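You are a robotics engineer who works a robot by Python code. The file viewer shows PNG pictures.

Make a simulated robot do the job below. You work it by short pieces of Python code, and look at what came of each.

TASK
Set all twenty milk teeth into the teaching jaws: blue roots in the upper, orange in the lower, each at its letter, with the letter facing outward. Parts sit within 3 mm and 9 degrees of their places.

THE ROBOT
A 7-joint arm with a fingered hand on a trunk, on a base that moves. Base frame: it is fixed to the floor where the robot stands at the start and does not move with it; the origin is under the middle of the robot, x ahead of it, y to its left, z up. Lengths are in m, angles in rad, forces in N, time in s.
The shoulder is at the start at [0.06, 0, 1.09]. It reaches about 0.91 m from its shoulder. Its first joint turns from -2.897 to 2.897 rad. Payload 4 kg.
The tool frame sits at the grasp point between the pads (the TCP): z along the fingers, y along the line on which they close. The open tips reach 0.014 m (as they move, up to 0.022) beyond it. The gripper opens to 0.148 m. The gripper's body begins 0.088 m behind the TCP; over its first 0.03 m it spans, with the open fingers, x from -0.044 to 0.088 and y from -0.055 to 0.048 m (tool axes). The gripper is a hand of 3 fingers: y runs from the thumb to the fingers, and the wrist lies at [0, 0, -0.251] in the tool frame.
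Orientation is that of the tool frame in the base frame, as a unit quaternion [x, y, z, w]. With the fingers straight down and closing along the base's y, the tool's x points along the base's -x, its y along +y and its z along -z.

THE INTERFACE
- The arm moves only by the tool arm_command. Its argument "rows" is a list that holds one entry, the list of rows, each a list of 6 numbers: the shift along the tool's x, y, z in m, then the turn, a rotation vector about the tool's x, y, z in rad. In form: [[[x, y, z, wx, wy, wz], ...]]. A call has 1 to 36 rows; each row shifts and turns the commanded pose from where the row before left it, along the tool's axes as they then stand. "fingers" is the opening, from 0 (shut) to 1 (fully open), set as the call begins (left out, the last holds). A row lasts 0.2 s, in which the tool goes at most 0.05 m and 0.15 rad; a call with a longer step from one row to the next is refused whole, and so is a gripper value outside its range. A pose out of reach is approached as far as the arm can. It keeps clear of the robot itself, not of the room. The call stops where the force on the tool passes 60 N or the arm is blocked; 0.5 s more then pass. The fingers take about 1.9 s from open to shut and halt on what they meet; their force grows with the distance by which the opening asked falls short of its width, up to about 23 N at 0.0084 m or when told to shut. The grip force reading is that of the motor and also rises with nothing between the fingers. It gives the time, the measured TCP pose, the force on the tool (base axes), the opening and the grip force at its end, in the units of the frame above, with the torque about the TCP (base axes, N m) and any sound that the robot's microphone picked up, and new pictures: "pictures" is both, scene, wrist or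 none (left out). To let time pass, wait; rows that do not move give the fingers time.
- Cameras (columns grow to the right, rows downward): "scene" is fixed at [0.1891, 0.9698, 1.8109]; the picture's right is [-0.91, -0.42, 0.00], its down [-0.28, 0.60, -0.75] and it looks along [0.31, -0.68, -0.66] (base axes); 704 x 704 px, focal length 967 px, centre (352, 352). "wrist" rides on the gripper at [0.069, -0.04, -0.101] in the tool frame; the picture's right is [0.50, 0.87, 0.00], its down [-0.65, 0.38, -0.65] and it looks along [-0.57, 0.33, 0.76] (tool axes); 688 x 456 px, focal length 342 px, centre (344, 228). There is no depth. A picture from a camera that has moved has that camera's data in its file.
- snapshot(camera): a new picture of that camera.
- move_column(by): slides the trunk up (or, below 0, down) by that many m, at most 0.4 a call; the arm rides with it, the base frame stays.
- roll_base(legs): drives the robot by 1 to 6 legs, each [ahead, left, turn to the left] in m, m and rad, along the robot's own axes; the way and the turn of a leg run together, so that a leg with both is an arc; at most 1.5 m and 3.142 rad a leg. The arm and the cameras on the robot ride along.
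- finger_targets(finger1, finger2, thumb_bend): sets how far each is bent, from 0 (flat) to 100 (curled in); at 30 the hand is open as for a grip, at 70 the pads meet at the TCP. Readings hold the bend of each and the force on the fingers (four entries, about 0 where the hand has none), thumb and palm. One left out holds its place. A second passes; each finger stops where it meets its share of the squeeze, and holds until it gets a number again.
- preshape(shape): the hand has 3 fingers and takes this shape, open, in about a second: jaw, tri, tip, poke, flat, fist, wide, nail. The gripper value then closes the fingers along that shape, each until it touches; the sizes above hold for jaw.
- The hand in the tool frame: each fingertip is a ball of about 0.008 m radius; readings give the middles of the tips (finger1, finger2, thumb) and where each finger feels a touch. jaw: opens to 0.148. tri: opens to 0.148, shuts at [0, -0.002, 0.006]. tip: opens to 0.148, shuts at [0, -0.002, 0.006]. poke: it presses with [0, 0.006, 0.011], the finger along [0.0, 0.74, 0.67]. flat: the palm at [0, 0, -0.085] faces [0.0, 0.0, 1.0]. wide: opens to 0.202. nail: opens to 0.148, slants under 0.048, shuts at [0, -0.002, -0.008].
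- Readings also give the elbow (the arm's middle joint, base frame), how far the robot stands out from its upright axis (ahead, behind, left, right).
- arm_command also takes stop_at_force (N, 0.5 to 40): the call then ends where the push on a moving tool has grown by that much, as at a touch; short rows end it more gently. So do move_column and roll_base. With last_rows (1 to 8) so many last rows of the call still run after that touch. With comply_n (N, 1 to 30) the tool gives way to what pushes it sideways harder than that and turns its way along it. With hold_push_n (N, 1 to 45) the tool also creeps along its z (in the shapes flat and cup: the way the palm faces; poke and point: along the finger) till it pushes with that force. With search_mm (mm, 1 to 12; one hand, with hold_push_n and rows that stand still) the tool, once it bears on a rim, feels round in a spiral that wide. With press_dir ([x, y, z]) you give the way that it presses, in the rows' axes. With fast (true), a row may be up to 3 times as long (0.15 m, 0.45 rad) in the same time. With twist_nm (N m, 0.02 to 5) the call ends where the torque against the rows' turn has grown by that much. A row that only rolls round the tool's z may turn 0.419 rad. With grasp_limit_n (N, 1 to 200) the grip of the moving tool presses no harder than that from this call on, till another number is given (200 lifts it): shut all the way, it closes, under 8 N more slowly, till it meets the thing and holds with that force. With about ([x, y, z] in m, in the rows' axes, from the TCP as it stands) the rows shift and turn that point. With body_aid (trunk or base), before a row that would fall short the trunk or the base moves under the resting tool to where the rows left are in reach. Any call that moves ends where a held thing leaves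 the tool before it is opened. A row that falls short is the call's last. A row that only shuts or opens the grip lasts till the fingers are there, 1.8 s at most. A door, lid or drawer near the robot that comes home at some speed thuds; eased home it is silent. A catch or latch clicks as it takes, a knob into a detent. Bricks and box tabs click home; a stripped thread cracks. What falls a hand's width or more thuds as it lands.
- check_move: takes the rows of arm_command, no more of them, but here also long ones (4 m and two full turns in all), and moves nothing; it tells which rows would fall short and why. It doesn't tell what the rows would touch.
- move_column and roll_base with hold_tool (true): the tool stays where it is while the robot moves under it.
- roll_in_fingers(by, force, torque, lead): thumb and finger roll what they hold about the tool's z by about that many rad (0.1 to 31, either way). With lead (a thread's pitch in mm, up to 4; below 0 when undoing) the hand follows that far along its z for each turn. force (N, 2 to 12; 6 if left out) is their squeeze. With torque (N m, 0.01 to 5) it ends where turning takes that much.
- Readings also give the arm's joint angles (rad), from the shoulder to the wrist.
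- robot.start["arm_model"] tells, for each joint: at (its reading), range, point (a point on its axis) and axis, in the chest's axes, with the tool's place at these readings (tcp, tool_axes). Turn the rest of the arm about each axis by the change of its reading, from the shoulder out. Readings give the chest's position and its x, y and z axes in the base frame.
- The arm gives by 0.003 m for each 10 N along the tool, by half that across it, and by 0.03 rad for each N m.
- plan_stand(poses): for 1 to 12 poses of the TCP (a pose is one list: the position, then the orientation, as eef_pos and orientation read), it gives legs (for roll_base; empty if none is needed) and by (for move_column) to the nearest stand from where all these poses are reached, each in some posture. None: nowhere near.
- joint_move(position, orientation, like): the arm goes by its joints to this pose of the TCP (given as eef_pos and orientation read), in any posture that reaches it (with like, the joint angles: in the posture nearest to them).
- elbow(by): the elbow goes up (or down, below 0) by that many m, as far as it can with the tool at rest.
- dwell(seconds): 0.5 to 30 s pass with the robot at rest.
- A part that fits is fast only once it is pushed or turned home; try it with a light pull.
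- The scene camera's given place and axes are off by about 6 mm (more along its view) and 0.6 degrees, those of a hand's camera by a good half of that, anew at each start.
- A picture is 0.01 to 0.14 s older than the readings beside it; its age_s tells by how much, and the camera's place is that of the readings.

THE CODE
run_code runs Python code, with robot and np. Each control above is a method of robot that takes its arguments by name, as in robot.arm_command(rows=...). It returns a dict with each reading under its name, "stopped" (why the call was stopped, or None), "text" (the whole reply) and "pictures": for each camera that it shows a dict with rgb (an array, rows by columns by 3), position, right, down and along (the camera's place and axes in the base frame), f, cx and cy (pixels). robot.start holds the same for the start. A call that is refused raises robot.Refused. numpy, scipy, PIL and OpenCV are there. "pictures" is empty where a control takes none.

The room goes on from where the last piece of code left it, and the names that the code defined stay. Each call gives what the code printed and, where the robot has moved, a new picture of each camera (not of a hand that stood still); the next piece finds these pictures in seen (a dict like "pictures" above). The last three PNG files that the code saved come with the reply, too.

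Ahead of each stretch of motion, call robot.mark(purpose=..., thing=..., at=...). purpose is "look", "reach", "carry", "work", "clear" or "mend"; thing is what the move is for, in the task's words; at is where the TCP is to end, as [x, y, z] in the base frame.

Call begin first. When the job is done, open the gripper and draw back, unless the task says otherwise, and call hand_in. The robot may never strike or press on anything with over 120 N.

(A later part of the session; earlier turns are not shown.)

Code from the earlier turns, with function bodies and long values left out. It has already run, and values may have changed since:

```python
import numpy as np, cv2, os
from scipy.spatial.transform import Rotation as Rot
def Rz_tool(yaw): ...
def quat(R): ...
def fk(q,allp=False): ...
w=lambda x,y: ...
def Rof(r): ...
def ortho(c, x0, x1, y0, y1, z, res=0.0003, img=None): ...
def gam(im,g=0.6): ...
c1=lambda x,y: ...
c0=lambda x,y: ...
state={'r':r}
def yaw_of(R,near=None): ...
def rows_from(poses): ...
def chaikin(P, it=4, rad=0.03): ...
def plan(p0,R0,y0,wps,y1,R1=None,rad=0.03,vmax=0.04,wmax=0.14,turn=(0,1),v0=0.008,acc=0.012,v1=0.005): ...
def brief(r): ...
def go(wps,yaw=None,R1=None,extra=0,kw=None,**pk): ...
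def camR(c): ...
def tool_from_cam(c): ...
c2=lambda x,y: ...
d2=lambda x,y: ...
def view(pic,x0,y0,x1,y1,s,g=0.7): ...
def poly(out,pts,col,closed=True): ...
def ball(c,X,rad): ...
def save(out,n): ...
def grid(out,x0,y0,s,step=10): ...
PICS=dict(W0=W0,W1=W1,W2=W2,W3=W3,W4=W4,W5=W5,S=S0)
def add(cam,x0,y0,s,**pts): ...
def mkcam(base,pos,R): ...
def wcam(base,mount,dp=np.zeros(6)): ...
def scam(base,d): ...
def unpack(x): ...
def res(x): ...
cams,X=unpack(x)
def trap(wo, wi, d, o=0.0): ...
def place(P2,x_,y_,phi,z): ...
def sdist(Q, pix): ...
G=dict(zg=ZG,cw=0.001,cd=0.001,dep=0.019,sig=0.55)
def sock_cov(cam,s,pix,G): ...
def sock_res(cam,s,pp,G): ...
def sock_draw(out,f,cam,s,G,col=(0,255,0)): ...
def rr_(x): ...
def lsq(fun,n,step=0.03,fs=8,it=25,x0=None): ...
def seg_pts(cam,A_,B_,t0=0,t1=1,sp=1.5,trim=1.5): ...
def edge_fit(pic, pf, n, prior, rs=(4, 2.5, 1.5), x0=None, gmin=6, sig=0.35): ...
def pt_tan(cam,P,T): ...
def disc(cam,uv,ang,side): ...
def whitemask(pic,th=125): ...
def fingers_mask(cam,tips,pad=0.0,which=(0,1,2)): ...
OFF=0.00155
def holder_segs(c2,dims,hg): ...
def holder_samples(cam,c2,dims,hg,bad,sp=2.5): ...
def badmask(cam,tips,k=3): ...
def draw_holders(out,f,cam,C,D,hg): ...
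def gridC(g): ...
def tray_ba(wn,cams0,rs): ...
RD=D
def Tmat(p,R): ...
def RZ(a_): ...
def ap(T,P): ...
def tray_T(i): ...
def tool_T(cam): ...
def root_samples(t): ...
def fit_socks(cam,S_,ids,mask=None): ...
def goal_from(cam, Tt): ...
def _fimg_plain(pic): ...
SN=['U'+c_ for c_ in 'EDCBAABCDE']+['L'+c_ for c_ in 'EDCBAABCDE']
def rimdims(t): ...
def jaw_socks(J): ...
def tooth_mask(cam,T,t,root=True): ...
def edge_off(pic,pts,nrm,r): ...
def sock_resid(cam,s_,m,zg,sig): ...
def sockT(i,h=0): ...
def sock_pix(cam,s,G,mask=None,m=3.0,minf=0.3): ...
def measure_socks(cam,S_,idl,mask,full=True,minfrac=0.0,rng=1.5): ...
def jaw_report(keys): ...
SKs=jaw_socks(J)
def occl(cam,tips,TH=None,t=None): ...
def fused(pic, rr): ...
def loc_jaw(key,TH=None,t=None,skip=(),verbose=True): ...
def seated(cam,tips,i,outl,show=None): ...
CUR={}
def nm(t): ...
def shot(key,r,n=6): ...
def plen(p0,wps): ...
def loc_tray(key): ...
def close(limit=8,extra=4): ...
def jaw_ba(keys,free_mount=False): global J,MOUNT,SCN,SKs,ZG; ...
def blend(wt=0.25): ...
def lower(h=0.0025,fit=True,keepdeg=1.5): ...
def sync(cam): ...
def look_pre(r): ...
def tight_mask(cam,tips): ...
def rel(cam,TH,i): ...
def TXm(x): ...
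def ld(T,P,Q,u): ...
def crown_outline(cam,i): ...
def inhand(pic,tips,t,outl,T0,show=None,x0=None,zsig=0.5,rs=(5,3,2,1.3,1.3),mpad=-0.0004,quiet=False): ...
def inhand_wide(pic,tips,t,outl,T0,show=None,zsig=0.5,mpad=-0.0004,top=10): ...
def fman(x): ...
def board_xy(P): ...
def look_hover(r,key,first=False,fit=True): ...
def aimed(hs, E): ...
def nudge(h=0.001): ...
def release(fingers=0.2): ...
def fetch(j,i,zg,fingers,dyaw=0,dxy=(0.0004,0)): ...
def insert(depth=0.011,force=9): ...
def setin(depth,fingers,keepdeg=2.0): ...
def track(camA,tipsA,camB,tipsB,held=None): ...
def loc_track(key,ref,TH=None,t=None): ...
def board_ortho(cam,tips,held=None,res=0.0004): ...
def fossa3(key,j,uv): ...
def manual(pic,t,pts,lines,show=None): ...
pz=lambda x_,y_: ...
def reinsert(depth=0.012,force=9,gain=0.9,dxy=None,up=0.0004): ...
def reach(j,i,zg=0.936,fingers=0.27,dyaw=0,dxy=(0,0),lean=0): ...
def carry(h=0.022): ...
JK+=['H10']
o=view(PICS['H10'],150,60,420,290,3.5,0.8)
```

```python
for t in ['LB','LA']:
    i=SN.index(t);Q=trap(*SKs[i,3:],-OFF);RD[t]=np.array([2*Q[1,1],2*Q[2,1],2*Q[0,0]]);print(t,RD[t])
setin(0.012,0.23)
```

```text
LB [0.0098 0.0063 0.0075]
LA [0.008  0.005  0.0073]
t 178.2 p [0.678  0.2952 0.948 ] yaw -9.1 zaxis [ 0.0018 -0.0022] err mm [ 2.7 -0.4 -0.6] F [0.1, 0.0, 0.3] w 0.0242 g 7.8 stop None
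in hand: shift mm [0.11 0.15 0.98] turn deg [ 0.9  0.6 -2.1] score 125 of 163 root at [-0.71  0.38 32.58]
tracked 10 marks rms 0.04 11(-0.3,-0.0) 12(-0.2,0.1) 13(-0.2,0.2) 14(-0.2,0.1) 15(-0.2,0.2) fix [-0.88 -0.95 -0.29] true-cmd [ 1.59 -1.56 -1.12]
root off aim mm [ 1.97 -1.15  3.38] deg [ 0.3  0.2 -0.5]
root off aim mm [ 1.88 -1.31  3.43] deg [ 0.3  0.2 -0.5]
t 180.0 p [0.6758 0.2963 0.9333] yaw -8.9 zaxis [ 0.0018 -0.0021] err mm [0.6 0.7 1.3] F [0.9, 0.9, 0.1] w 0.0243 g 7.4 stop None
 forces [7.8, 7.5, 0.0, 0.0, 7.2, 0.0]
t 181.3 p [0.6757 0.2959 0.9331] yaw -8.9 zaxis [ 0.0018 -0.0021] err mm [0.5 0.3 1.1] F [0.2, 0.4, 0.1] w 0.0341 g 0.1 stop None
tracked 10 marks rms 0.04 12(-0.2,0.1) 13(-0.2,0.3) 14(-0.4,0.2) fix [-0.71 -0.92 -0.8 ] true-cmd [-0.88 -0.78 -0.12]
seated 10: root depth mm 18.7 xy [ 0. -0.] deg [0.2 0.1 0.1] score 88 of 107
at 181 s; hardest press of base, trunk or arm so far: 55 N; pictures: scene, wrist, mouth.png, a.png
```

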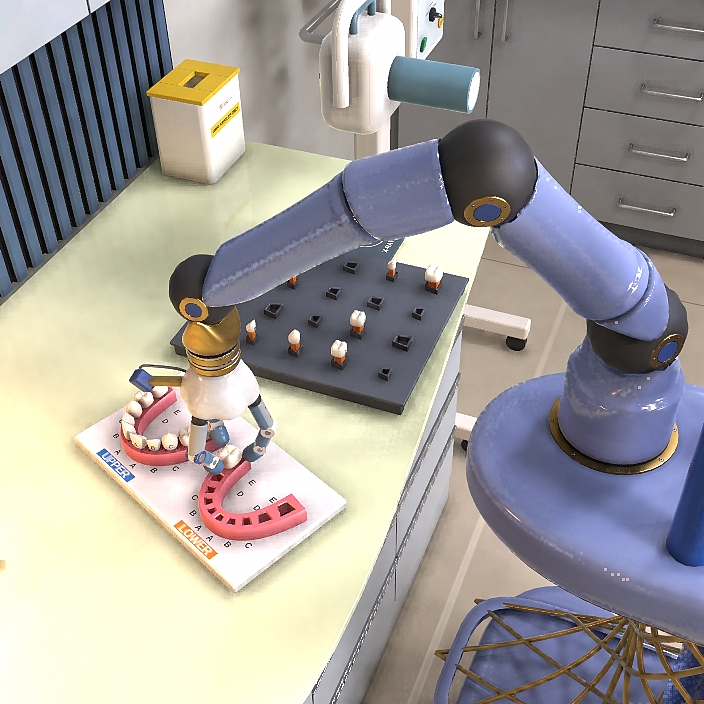

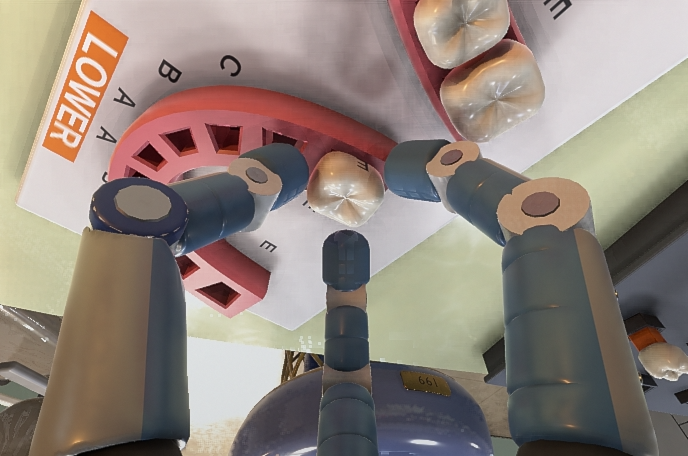

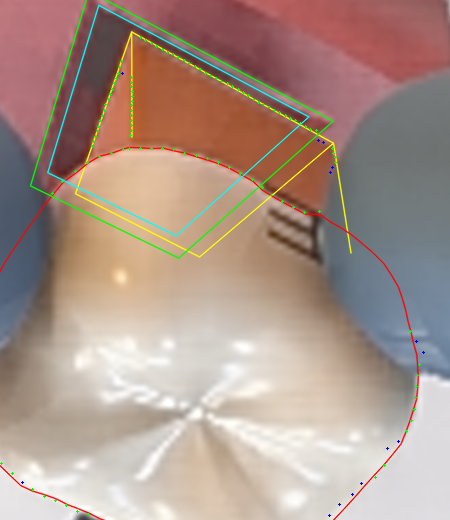

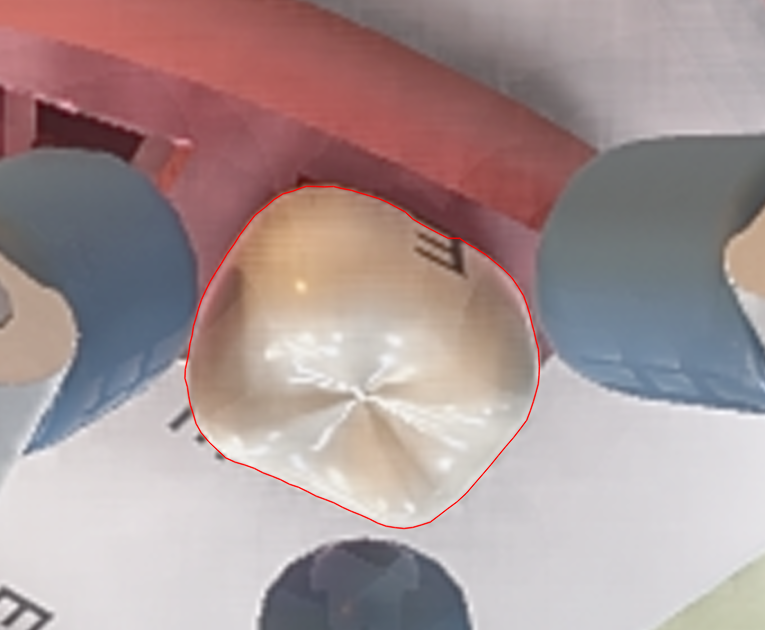

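```python
fetch(18,11,0.935,0.25,dxy=(0.0003,0.0005))
```

```text
t 187.6 p [0.6295 0.0668 0.9367] yaw 182.2 zaxis [-0.002 -0.   ] err mm [-0.3  0.7  1.7] F [-0.9, -0.1, -0.4] w 0.0382 g 0.0 stop None
 chest [0.1915, 0.0616, 1.0909]
tray fix [ 0.04 -0.3  -0.1   0.15  0.33  0.44] true-cmd [-0.43  0.36  1.2 ] score 260 of 319
hand - target mm [-0.43  0.36  1.2 ] tips [[0.0229, 0.0135, 0.0056], [-0.0234, 0.0133, 0.0057], [-0.0007, -0.0268, 0.0057]]
t 189.1 p [0.6291 0.0678 0.9344] yaw 182.2 zaxis [-0.002 -0.   ] err mm [-0.4  1.4 -0.6] F [0.2, 0.4, 0.0] w 0.0189 g 7.0 stop None
 forces [6.8, 6.7, 0.0, 0.1, 5.5, 0.0] tips [[0.0143, 0.0074, 0.006], [-0.0139, 0.0078, 0.0053], [-0.0001, -0.0168, 0.0047]] touch [[0.0079, 0.0064, 0.0057], [-0.0104, 0.0046, 0.0061], [-0.0004, -0.011, 0.0046]]
t 195.3 p [0.6797 0.3244 0.9659] yaw 0.3 zaxis [-0.004  0.004] err mm [ 1.8  0.8 -0.6] F [0.7, -0.3, 0.0] w 0.0192 g 5.7 stop None
in hand: shift mm [-0.07  0.26  0.74] turn deg [ 1.6  1.1 -0.3] score 113 of 141 root at [-1.14 -0.87 32.35]
jaw fix [-0.38 -0.15  0.32  0.07  0.09 -0.14] true-cmd [ 1.23  0.27 -0.41] 11(-0.0,-0.1) 12(-0.0,0.0) 13(0.2,0.1) 14(-0.1,-0.0) 15(-0.1,-0.0) 19(0.1,-0.1)
 target socket seen at [-0.01 -0.07  0.  ] part 0.76
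root off aim mm [ 0.74  1.51 22.35] deg [ 1.8  1.2 -0.8]
at 195 s; hardest press of base, trunk or arm so far: 55 N; pictures: scene, wrist, pre.png, a.png
```

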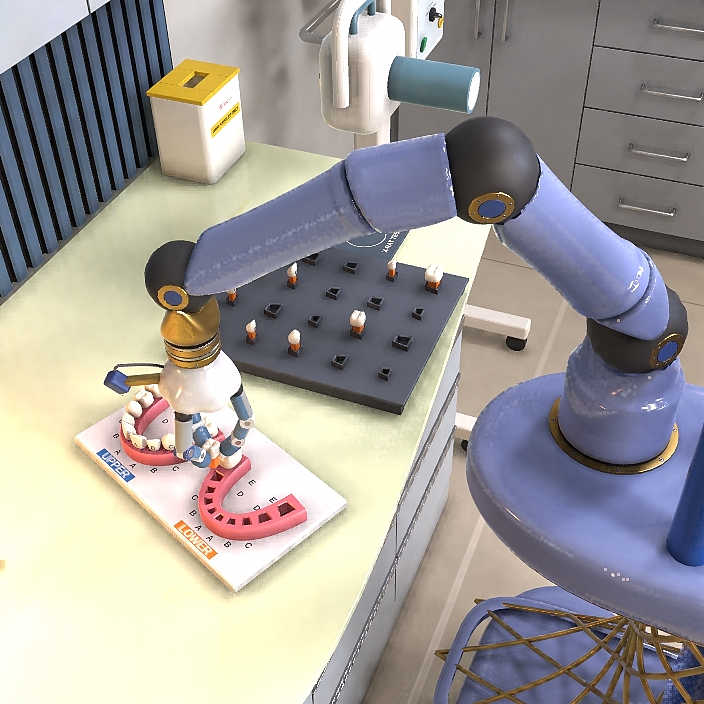

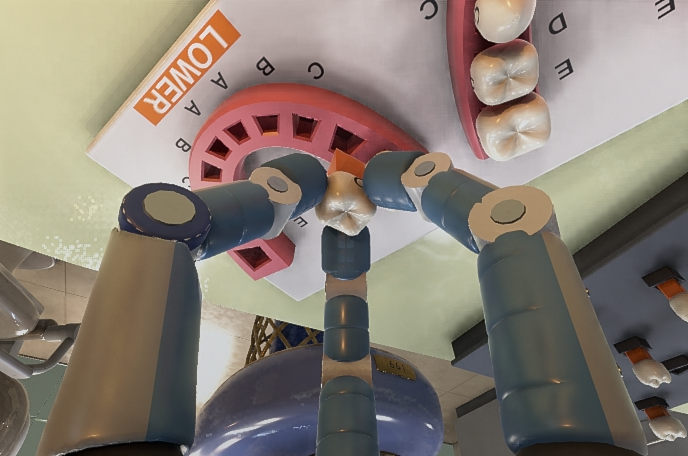

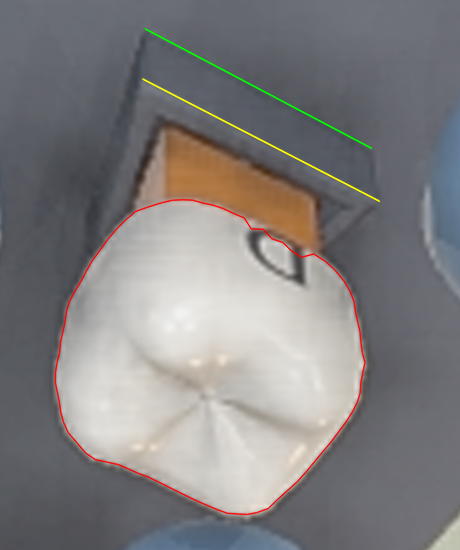

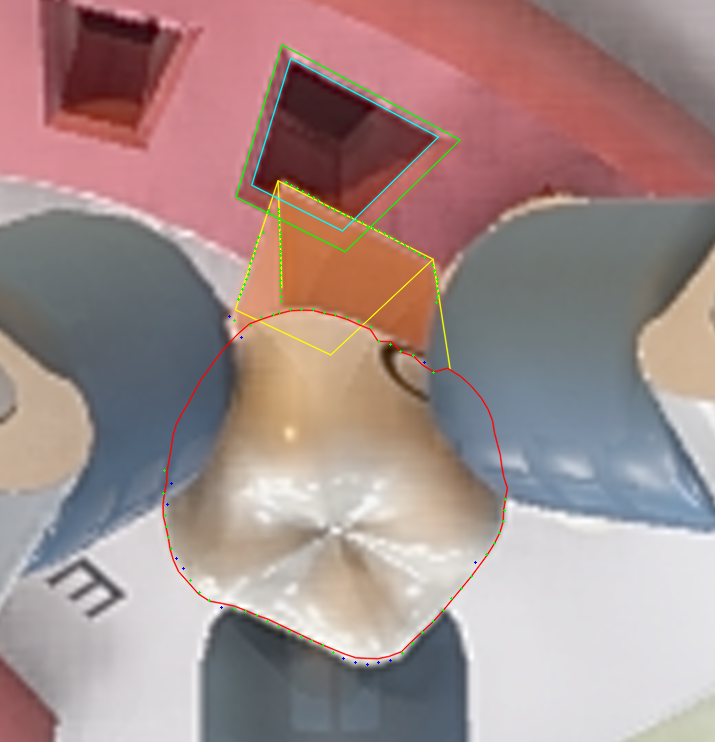

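```python
setin(0.011,0.21)
```

```text
t 196.8 p [0.6776 0.3242 0.9485] yaw 0.8 zaxis [ 0.004 -0.006] err mm [-0.9  1.7  0.3] F [0.1, 0.1, 0.0] w 0.0192 g 5.1 stop None
in hand: shift mm [-0.02  0.32  0.82] turn deg [ 1.7  1.2 -0. ] score 97 of 141 root at [-1.13 -0.95 32.27]
tracked 14 marks rms 0.02 12(0.0,0.0) 13(-0.1,0.0) 14(-0.1,0.1) 15(0.0,-0.1) fix [-0.31 -0.97 -0.31] true-cmd [-1.15  0.53  0.15]
root off aim mm [-0.92  0.5   4.65] deg [ 1.4  1.  -0.2]
root off aim mm [-0.92  0.53  4.68] deg [ 1.4  1.  -0.2]
t 198.5 p [0.6794 0.3224 0.9319] yaw 0.9 zaxis [ 0.002 -0.006] err mm [ 1.1 -0.1 -0.8] F [-0.7, -0.7, 0.3] w 0.0182 g 5.7 stop None
 forces [4.6, 6.8, 0.0, 0.0, 3.7, 0.0]
t 199.7 p [0.6798 0.3223 0.9321] yaw 0.8 zaxis [ 0.004 -0.006] err mm [ 1.5 -0.2 -0.6] F [0.2, 0.4, 0.0] w 0.0307 g 0.1 stop None
tracked 14 marks rms 0.02  fix [ 0.15 -0.07  0.28] true-cmd [ 1.21 -0.01 -0.04]
seated 11: root depth mm 18.6 xy [0.1 0. ] deg [-0.3  0.6  0.2] score 74 of 86
at 200 s; hardest press of base, trunk or arm so far: 55 N; pictures: scene, wrist, mouth.png, a.png
```

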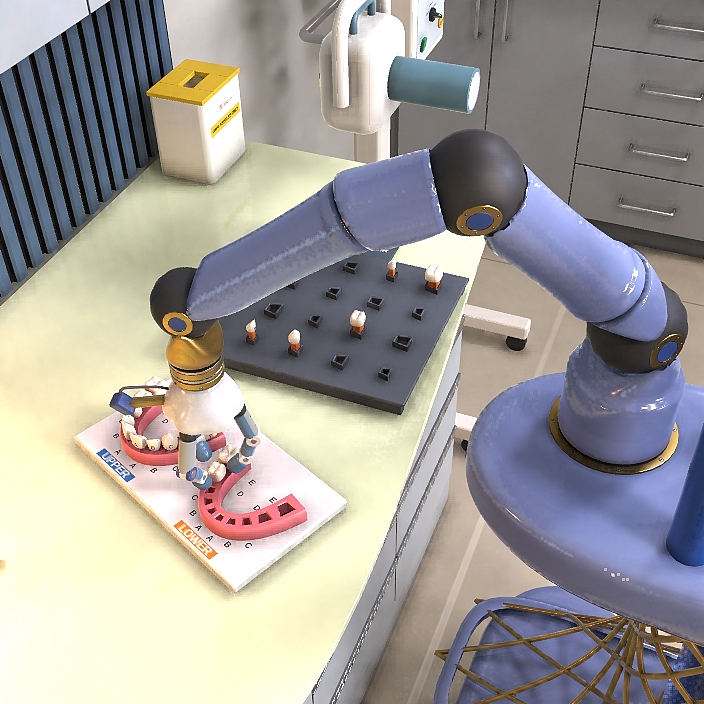

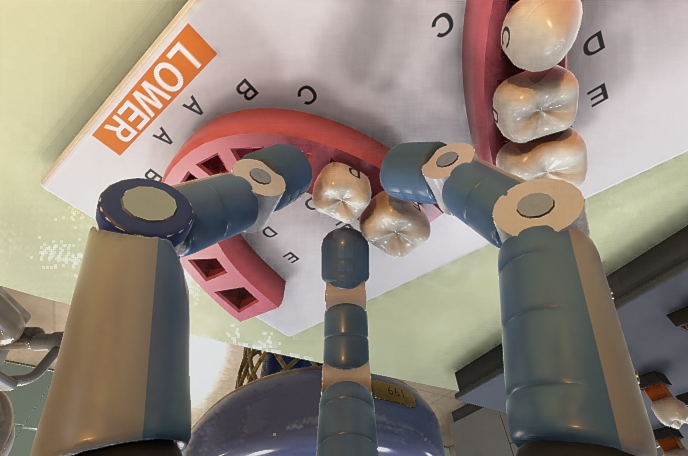

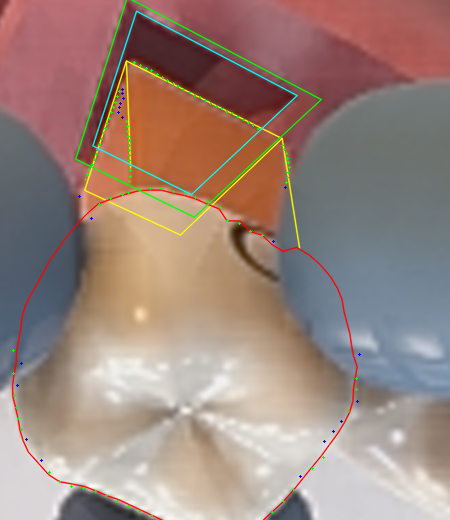

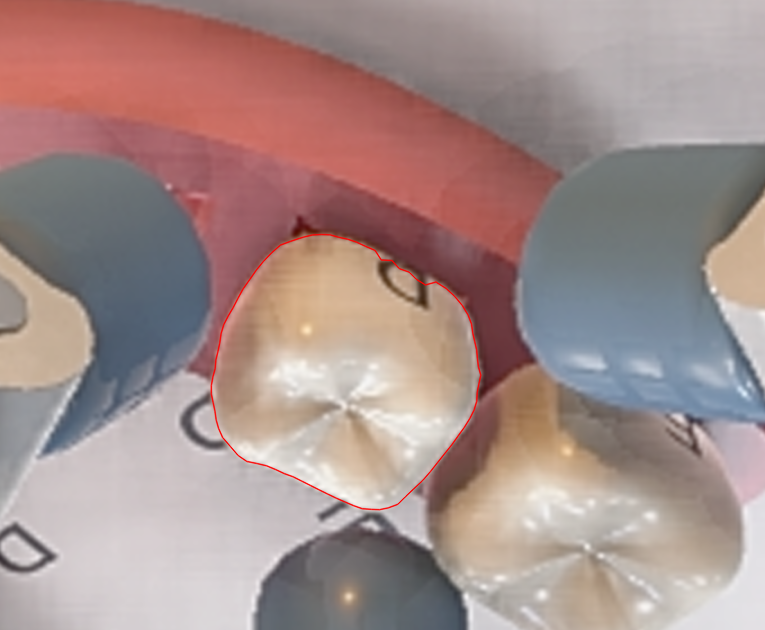

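```python
fetch(17,12,0.934,0.21,dxy=(0.0003,0.0004))
```

```text
t 205.8 p [0.697  0.0693 0.9321] yaw 181.8 zaxis [-0.002  0.002] err mm [-0.7  0.4 -1.9] F [-0.3, 0.1, 0.5] w 0.0313 g 0.0 stop None
 chest [0.1915, 0.0615, 1.091]
tray fix [ 0.3  -0.04  0.73 -0.03  0.52  0.  ] true-cmd [-0.44  0.12 -1.38] score 239 of 305
hand - target mm [-0.44  0.12 -1.38] tips [[0.0204, 0.0127, 0.0059], [-0.0204, 0.0117, 0.006], [0.0002, -0.0222, 0.0059]]
t 207.3 p [0.6962 0.0686 0.9337] yaw 181.6 zaxis [-0.002  0.002] err mm [-1.2 -0.6 -0.3] F [1.3, 1.3, 0.4] w 0.0114 g 5.6 stop None
 forces [4.7, 5.7, 0.0, 0.0, 4.9, 0.0] tips [[0.013, 0.007, 0.0058], [-0.0122, 0.0056, 0.0061], [0.0002, -0.0133, 0.006]] touch [[0.007, 0.0052, 0.0059], [-0.0073, 0.0037, 0.0071], [0.0009, -0.0065, 0.0053]]
t 213.0 p [0.6759 0.3438 0.9636] yaw 15.1 zaxis [0.002  0.0003] err mm [ 0.8 -0.9 -1.9] F [-0.2, 0.3, -0.9] w 0.0133 g 5.4 stop None
in hand: shift mm [ 1.63 -0.13 -0.41] turn deg [2.5 4.9 2.1] score 87 of 117 root at [-1.4  -0.99 32.38]
jaw fix [-0.18  0.41  0.42 -0.08 -0.14 -0.75] true-cmd [-0.36 -1.18 -1.62] 12(-0.0,0.1) 13(0.2,0.1) 14(-0.1,-0.0) 15(-0.0,-0.1) 16(0.3,-0.3)
 target socket seen at [ 0.04  0.03 -0.17] part 0.90
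root off aim mm [-1.17  0.16 20.09] deg [2.7 4.8 2.4]
at 213 s; hardest press of base, trunk or arm so far: 55 N; pictures: scene, wrist, pre.png, a.png
```

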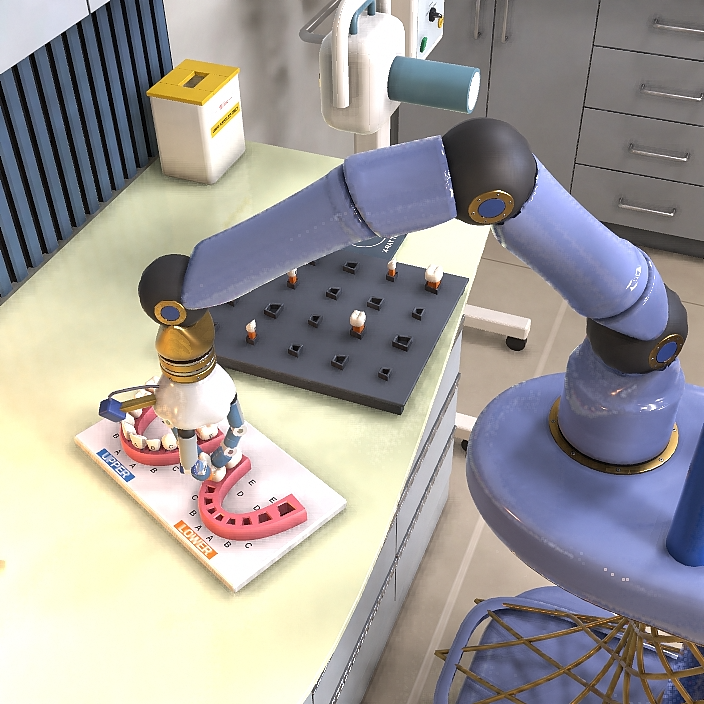

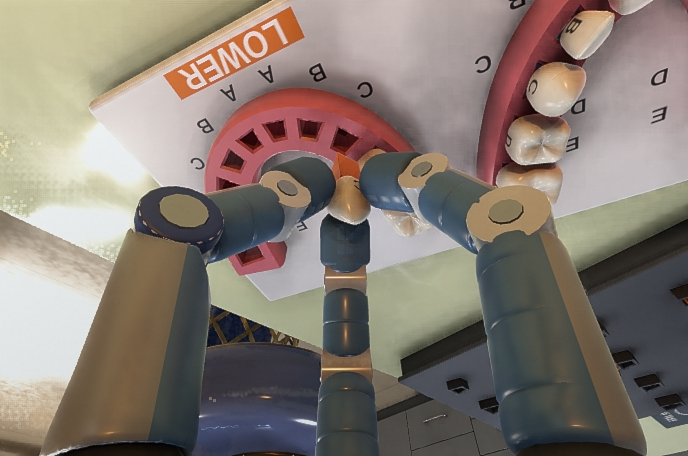

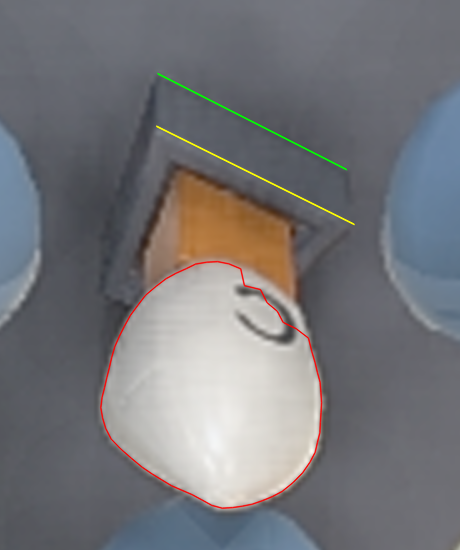

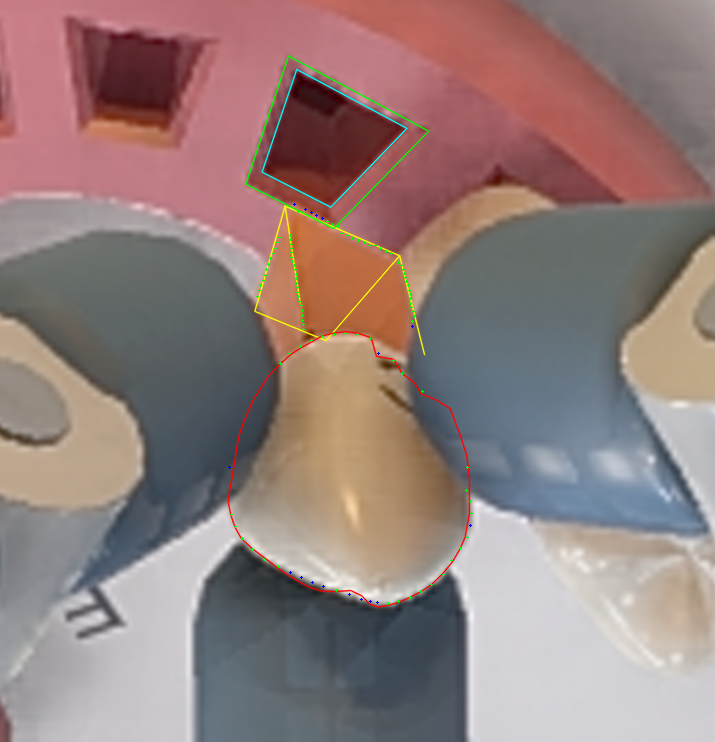

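```python
lower(h=0.0045,keepdeg=2.0)
o=view(PICS['M12'],315,130,385,200,11,0.8);save(o[0],'z.png')
```

```text
t 214.4 p [0.6742 0.3448 0.951 ] yaw 12.9 zaxis [ 0.0563 -0.0178] err mm [0.1 0.6 2.7] F [0.2, 0.9, -0.4] w 0.0133 g 5.0 stop None
in hand: shift mm [ 1.71 -0.15 -0.25] turn deg [3.1 3.9 3.1] score 81 of 118 root at [-0.88 -1.24 32.24]
tracked 17 marks rms 0.01 12(0.1,0.0) 13(0.1,0.2) 14(0.0,-0.0) fix [-0.82 -0.25 -0.57] true-cmd [-1.24 -0.36  1.84]
root off aim mm [-1.34  0.09  6.34] deg [1.  2.1 0.1]
at 214 s; hardest press of base, trunk or arm so far: 55 N; pictures: scene, wrist, a.png, z.png
```

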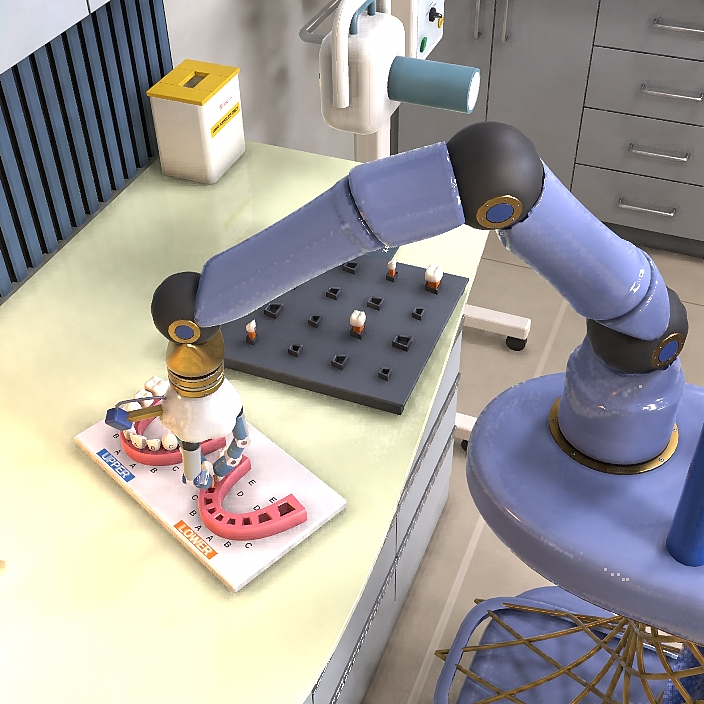

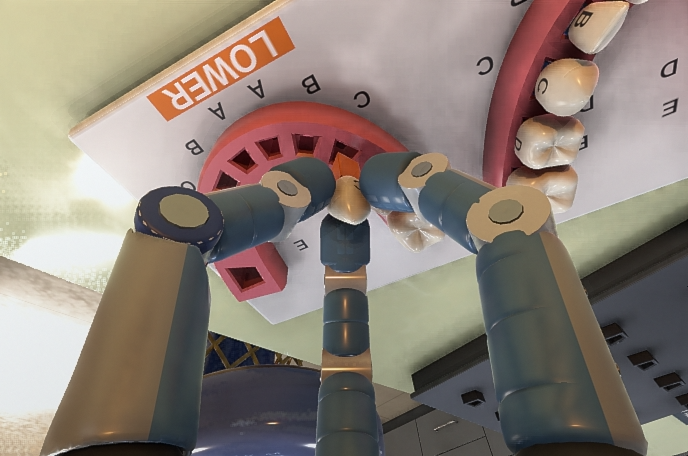

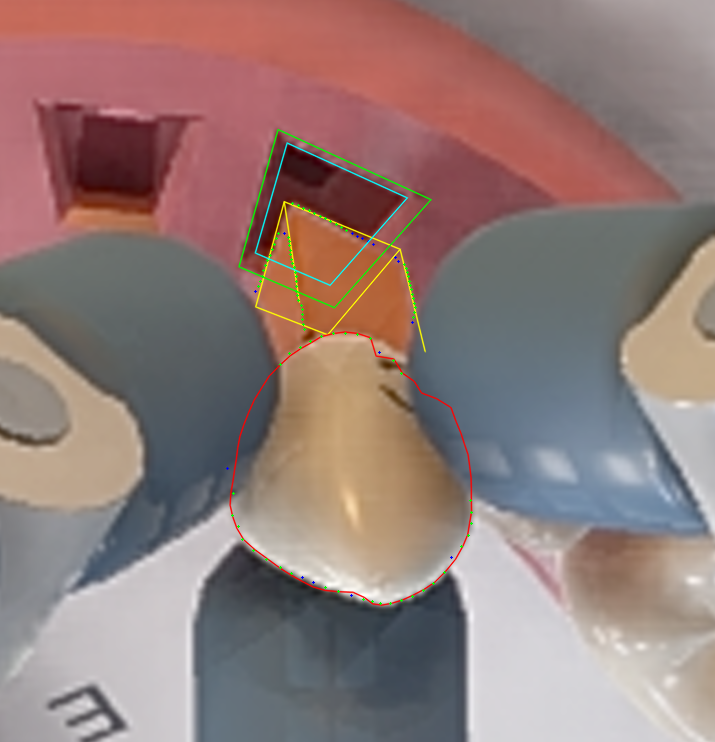

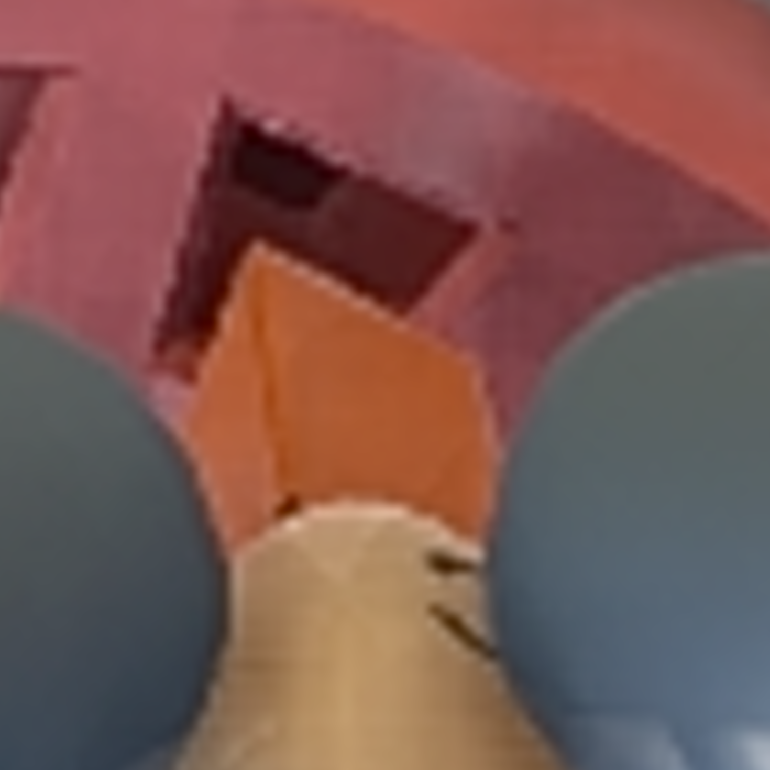

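```python
V=root_samples('LC')[3];up=np.array([0,0,0.015]);z=lambda a,b:(315+a/11,130+b/11)
pic=PICS['M12']
T,x=manual(pic,'LC',[(V[1],z(256,240),0.3),(V[0],z(470,362),0.4)],[(V[1],V[2],z(187,420),0.3),(V[1],V[1]+up,z(283,495),0.4),(V[0],V[0]+up,z(497,460),0.4)])
best=[]
for x0 in [x]+[CUR['x']+[0,0,0,0,0,d] for d in (-4,-7,-10)]:
    T2,x2=inhand(pic,state['r']['fingertips'],'LC',CUR['outl'],CUR['T0'],x0=x0,rs=(1.5,1.2,1.2));best.append((inhand.score,x2))
x2=max(best,key=lambda q:q[0])[1]
o=view(pic,305,130,395,235,8,0.8);T2,x2=inhand(pic,state['r']['fingertips'],'LC',CUR['outl'],CUR['T0'],o,x0=x2,rs=(1.2,));sock_draw(*o,CUR['cam'],SKs[12],G);save(o[0],'a.png');rel(CUR['cam'],T2,12);rel(CUR['cam'],T,12)
```

```text
manual [ 1.89  0.71 -0.13  0.56  5.17 -2.62] [-0.2  0.2  0.9 -0.2  0.2 -0.2  0.5 -0.1  0.1  0.9 -0.3] [-1.25 -1.02 32.12]
in hand: shift mm [ 1.66  0.16 -0.07] turn deg [2.3 3.9 1.1] score 71 of 119 root at [-0.93 -1.23 32.08]
in hand: shift mm [ 1.81 -0.42 -0.21] turn deg [ 3.4  4.6 -1.3] score 78 of 117 root at [-1.03 -1.21 32.17]
in hand: shift mm [ 1.83 -0.18 -0.08] turn deg [ 2.9  4.5 -1.5] score 74 of 115 root at [-1.   -1.19 32.06]
in hand: shift mm [ 1.8   0.17 -0.03] turn deg [ 2.1  4.5 -2.2] score 77 of 117 root at [-1.01 -1.18 32.02]
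in hand: shift mm [ 1.8  -0.42 -0.21] turn deg [ 3.4  4.5 -1.3] score 78 of 117 root at [-1.04 -1.21 32.17]
root off aim mm [-0.98  0.29  6.56] deg [ 2.   1.7 -3.3]
root off aim mm [-1.2   0.11  6.61] deg [-0.8  2.4 -4.7]
at 214 s; hardest press of base, trunk or arm so far: 55 N; pictures: a.png
```

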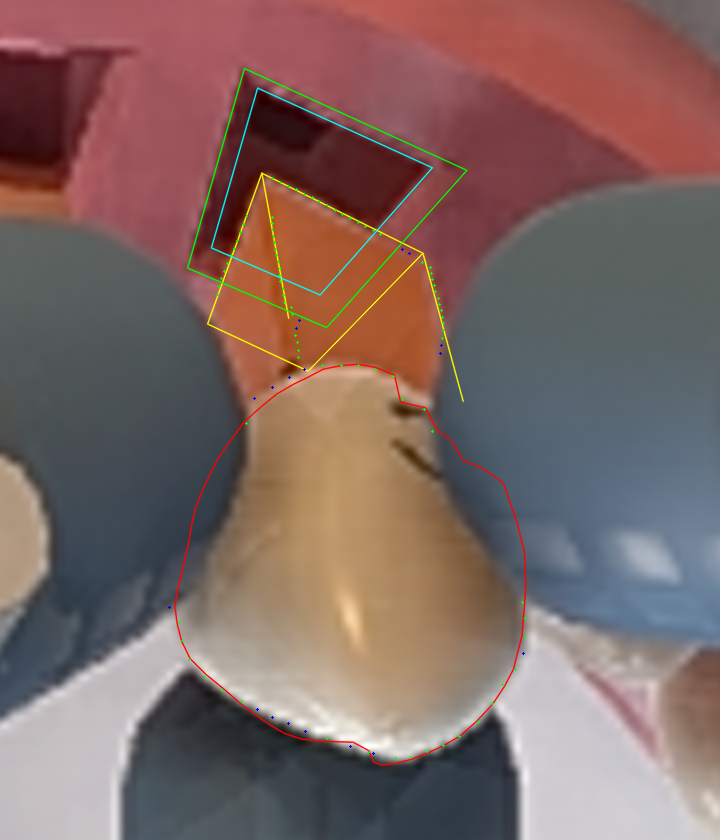

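```python
def TXof(x):
    piv=np.array([0,0,0.027]);R=Rot.from_rotvec(np.radians(x[3:6])).as_matrix();return CUR['T0']@Tmat(piv-R@piv+x[:3]*1e-3,R)
CUR['TH']=CUR['TH2']=TXof(0.5*(x+x2));CUR['E']=rel(CUR['cam'],CUR['TH'],12)
if insert(0.008): release(0.19)
```

```text
root off aim mm [-1.09  0.2   6.58] deg [ 0.6  2.1 -4. ]
t 216.1 p [0.6746 0.3452 0.936 ] yaw 16.6 zaxis [ 0.0589 -0.0157] err mm [0.6 1.3 0.4] F [-2.2, -0.4, 0.5] w 0.0125 g 6.4 stop None
 forces [5.0, 7.0, 0.0, 0.0, 4.7, 0.0]
t 217.3 p [0.6751 0.3452 0.9359] yaw 16.7 zaxis [ 0.0583 -0.0117] err mm [1.1 1.3 0.3] F [0.1, 0.5, 1.1] w 0.027 g 0.0 stop None
tracked 14 marks rms 0.02  fix [-0.01  0.07 -0.38] true-cmd [ 1.1   0.76 -0.51]
seated 12: root depth mm 20.1 xy [ 0. -0.] deg [ 0.6 -0.   1.2] score 40 of 62
at 217 s; hardest press of base, trunk or arm so far: 55 N; pictures: scene, wrist, a.png
```

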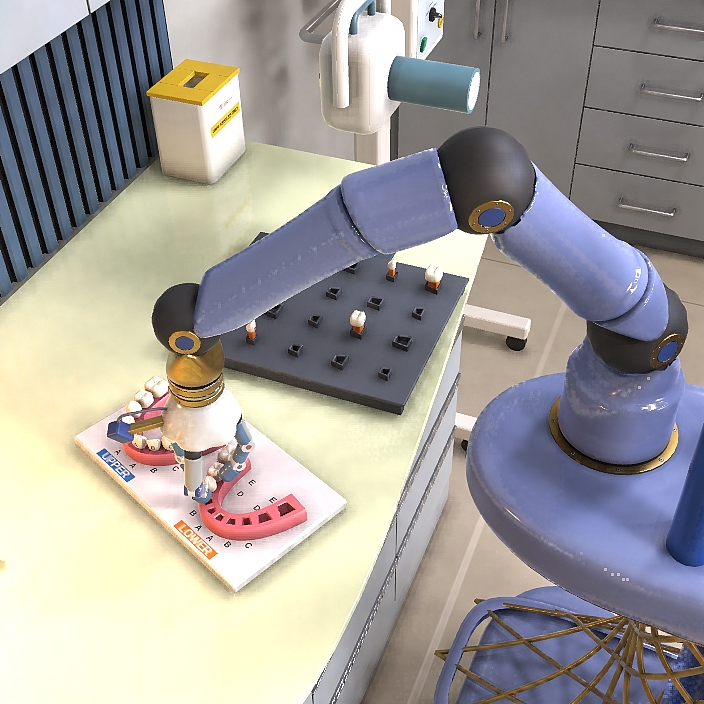

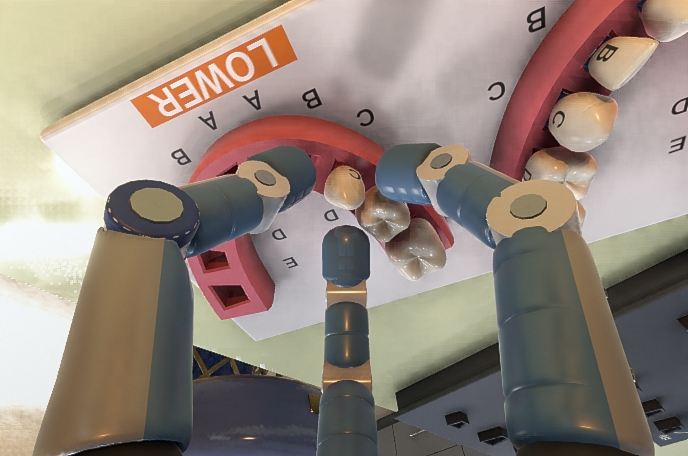

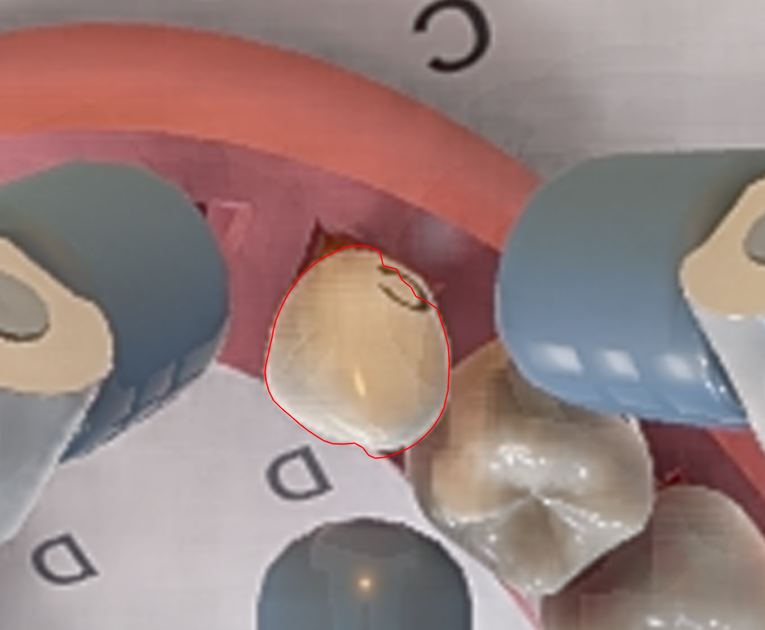

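```python
fetch(10,13,0.9338,0.20,dxy=(0.0002,0.0005))
```

```text
t 222.9 p [0.8369 0.0026 0.9331] yaw 181.8 zaxis [-0.002 -0.   ] err mm [ 0.5 -1.6 -0.7] F [-0.2, 0.5, -0.3] w 0.0282 g 0.1 stop None
 chest [0.1917, 0.0615, 1.0904]
tray fix [-0.61  0.14  0.04  1.44  0.62 -1.16] true-cmd [ 0.61 -1.79 -1.07] score 176 of 251
hand - target mm [ 0.61 -1.79 -1.07] tips [[0.0201, 0.0112, 0.0059], [-0.0188, 0.0116, 0.006], [0.0002, -0.0232, 0.0061]]
t 224.3 p [0.836  0.0048 0.9356] yaw 181.8 zaxis [-0.002 -0.   ] err mm [-0.1  0.3  1.8] F [0.4, -0.8, -0.2] w 0.0107 g 8.2 stop None
 forces [6.7, 7.3, 0.0, 0.0, 6.5, 0.0] tips [[0.0104, 0.0057, 0.0063], [-0.0106, 0.0057, 0.0067], [0.0007, -0.0124, 0.0051]] touch [[0.0049, 0.0034, 0.0051], [-0.0064, 0.0043, 0.0056], [0.0002, -0.006, 0.005]]
t 229.8 p [0.6679 0.3638 0.967 ] yaw 34.3 zaxis [-0.005   0.0026] err mm [0.1 3.2 1.7] F [-0.3, 0.1, 0.0] w 0.0108 g 8.2 stop None
  next best by 15: [ 0.3 -1.5  0.   5.5 -0.   9.7]
in hand: shift mm [ 0.38  0.61 -0.07] turn deg [0.5 1.1 3.5] score 69 of 91 root at [-0.73 -0.66 31.96]
jaw fix [-0.31  0.1   0.23 -0.08 -0.   -0.17] true-cmd [-0.7   2.65  1.61] 13(0.1,0.1) 14(-0.1,-0.0) 15(0.1,-0.1) 16(0.0,0.3)
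 target socket seen at [-0.    0.08  0.55] part 0.93
root off aim mm [ 0.76  3.65 23.56] deg [0.8 1.4 3.7]
at 230 s; hardest press of base, trunk or arm so far: 55 N; pictures: scene, wrist, pre.png, a.png
```

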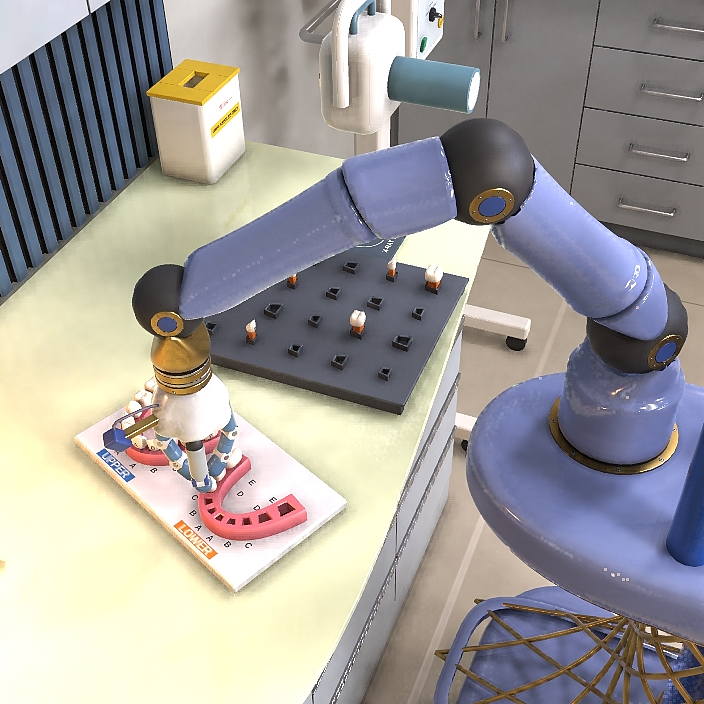

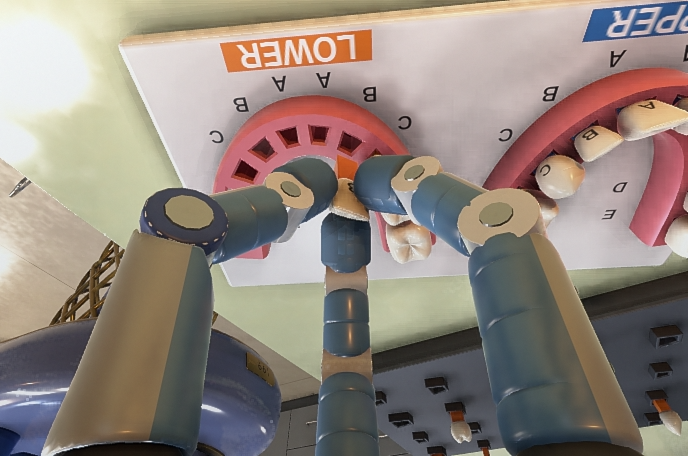

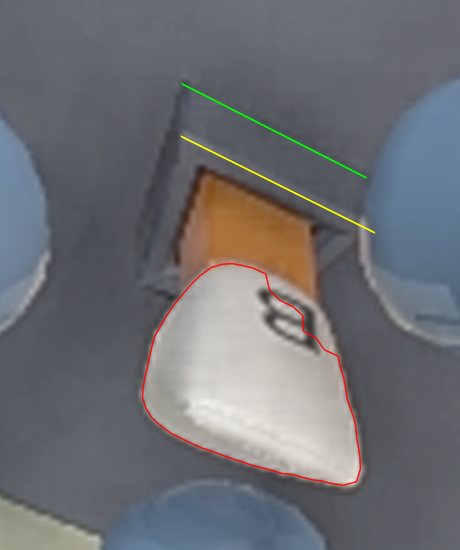

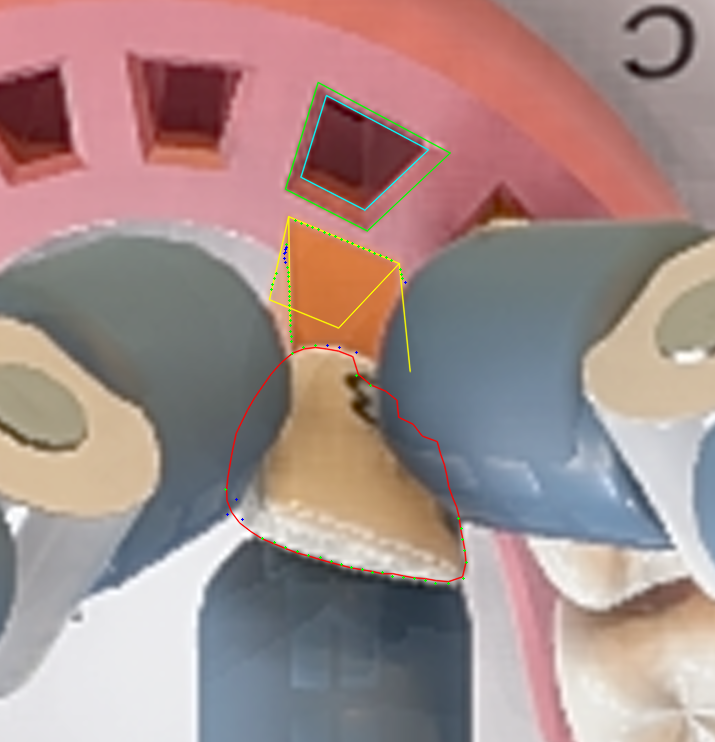

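```python
lower(h=0.0045,keepdeg=2.0)
o=view(PICS['M13'],315,130,385,200,11,0.8);save(o[0],'z.png')
```

```text
t 231.3 p [0.6694 0.3596 0.9471] yaw 30.4 zaxis [ 0.0005 -0.0019] err mm [ 0.9 -0.4 -0.7] F [-0.3, 0.5, 0.0] w 0.0108 g 7.9 stop None
in hand: shift mm [0.39 0.74 0.04] turn deg [0.7 0.4 4.1] score 79 of 94 root at [-0.4  -0.88 31.86]
tracked 21 marks rms 0.03 13(1.9,1.3) 14(-0.1,0.1) 15(-0.2,0.1) fix [-0.25 -0.04  0.5 ] true-cmd [-0.08 -0.91 -0.49]
root off aim mm [-0.33 -0.75  4.  ] deg [ 0.5  1.2 -0. ]
at 231 s; hardest press of base, trunk or arm so far: 55 N; pictures: scene, wrist, a.png, z.png
```

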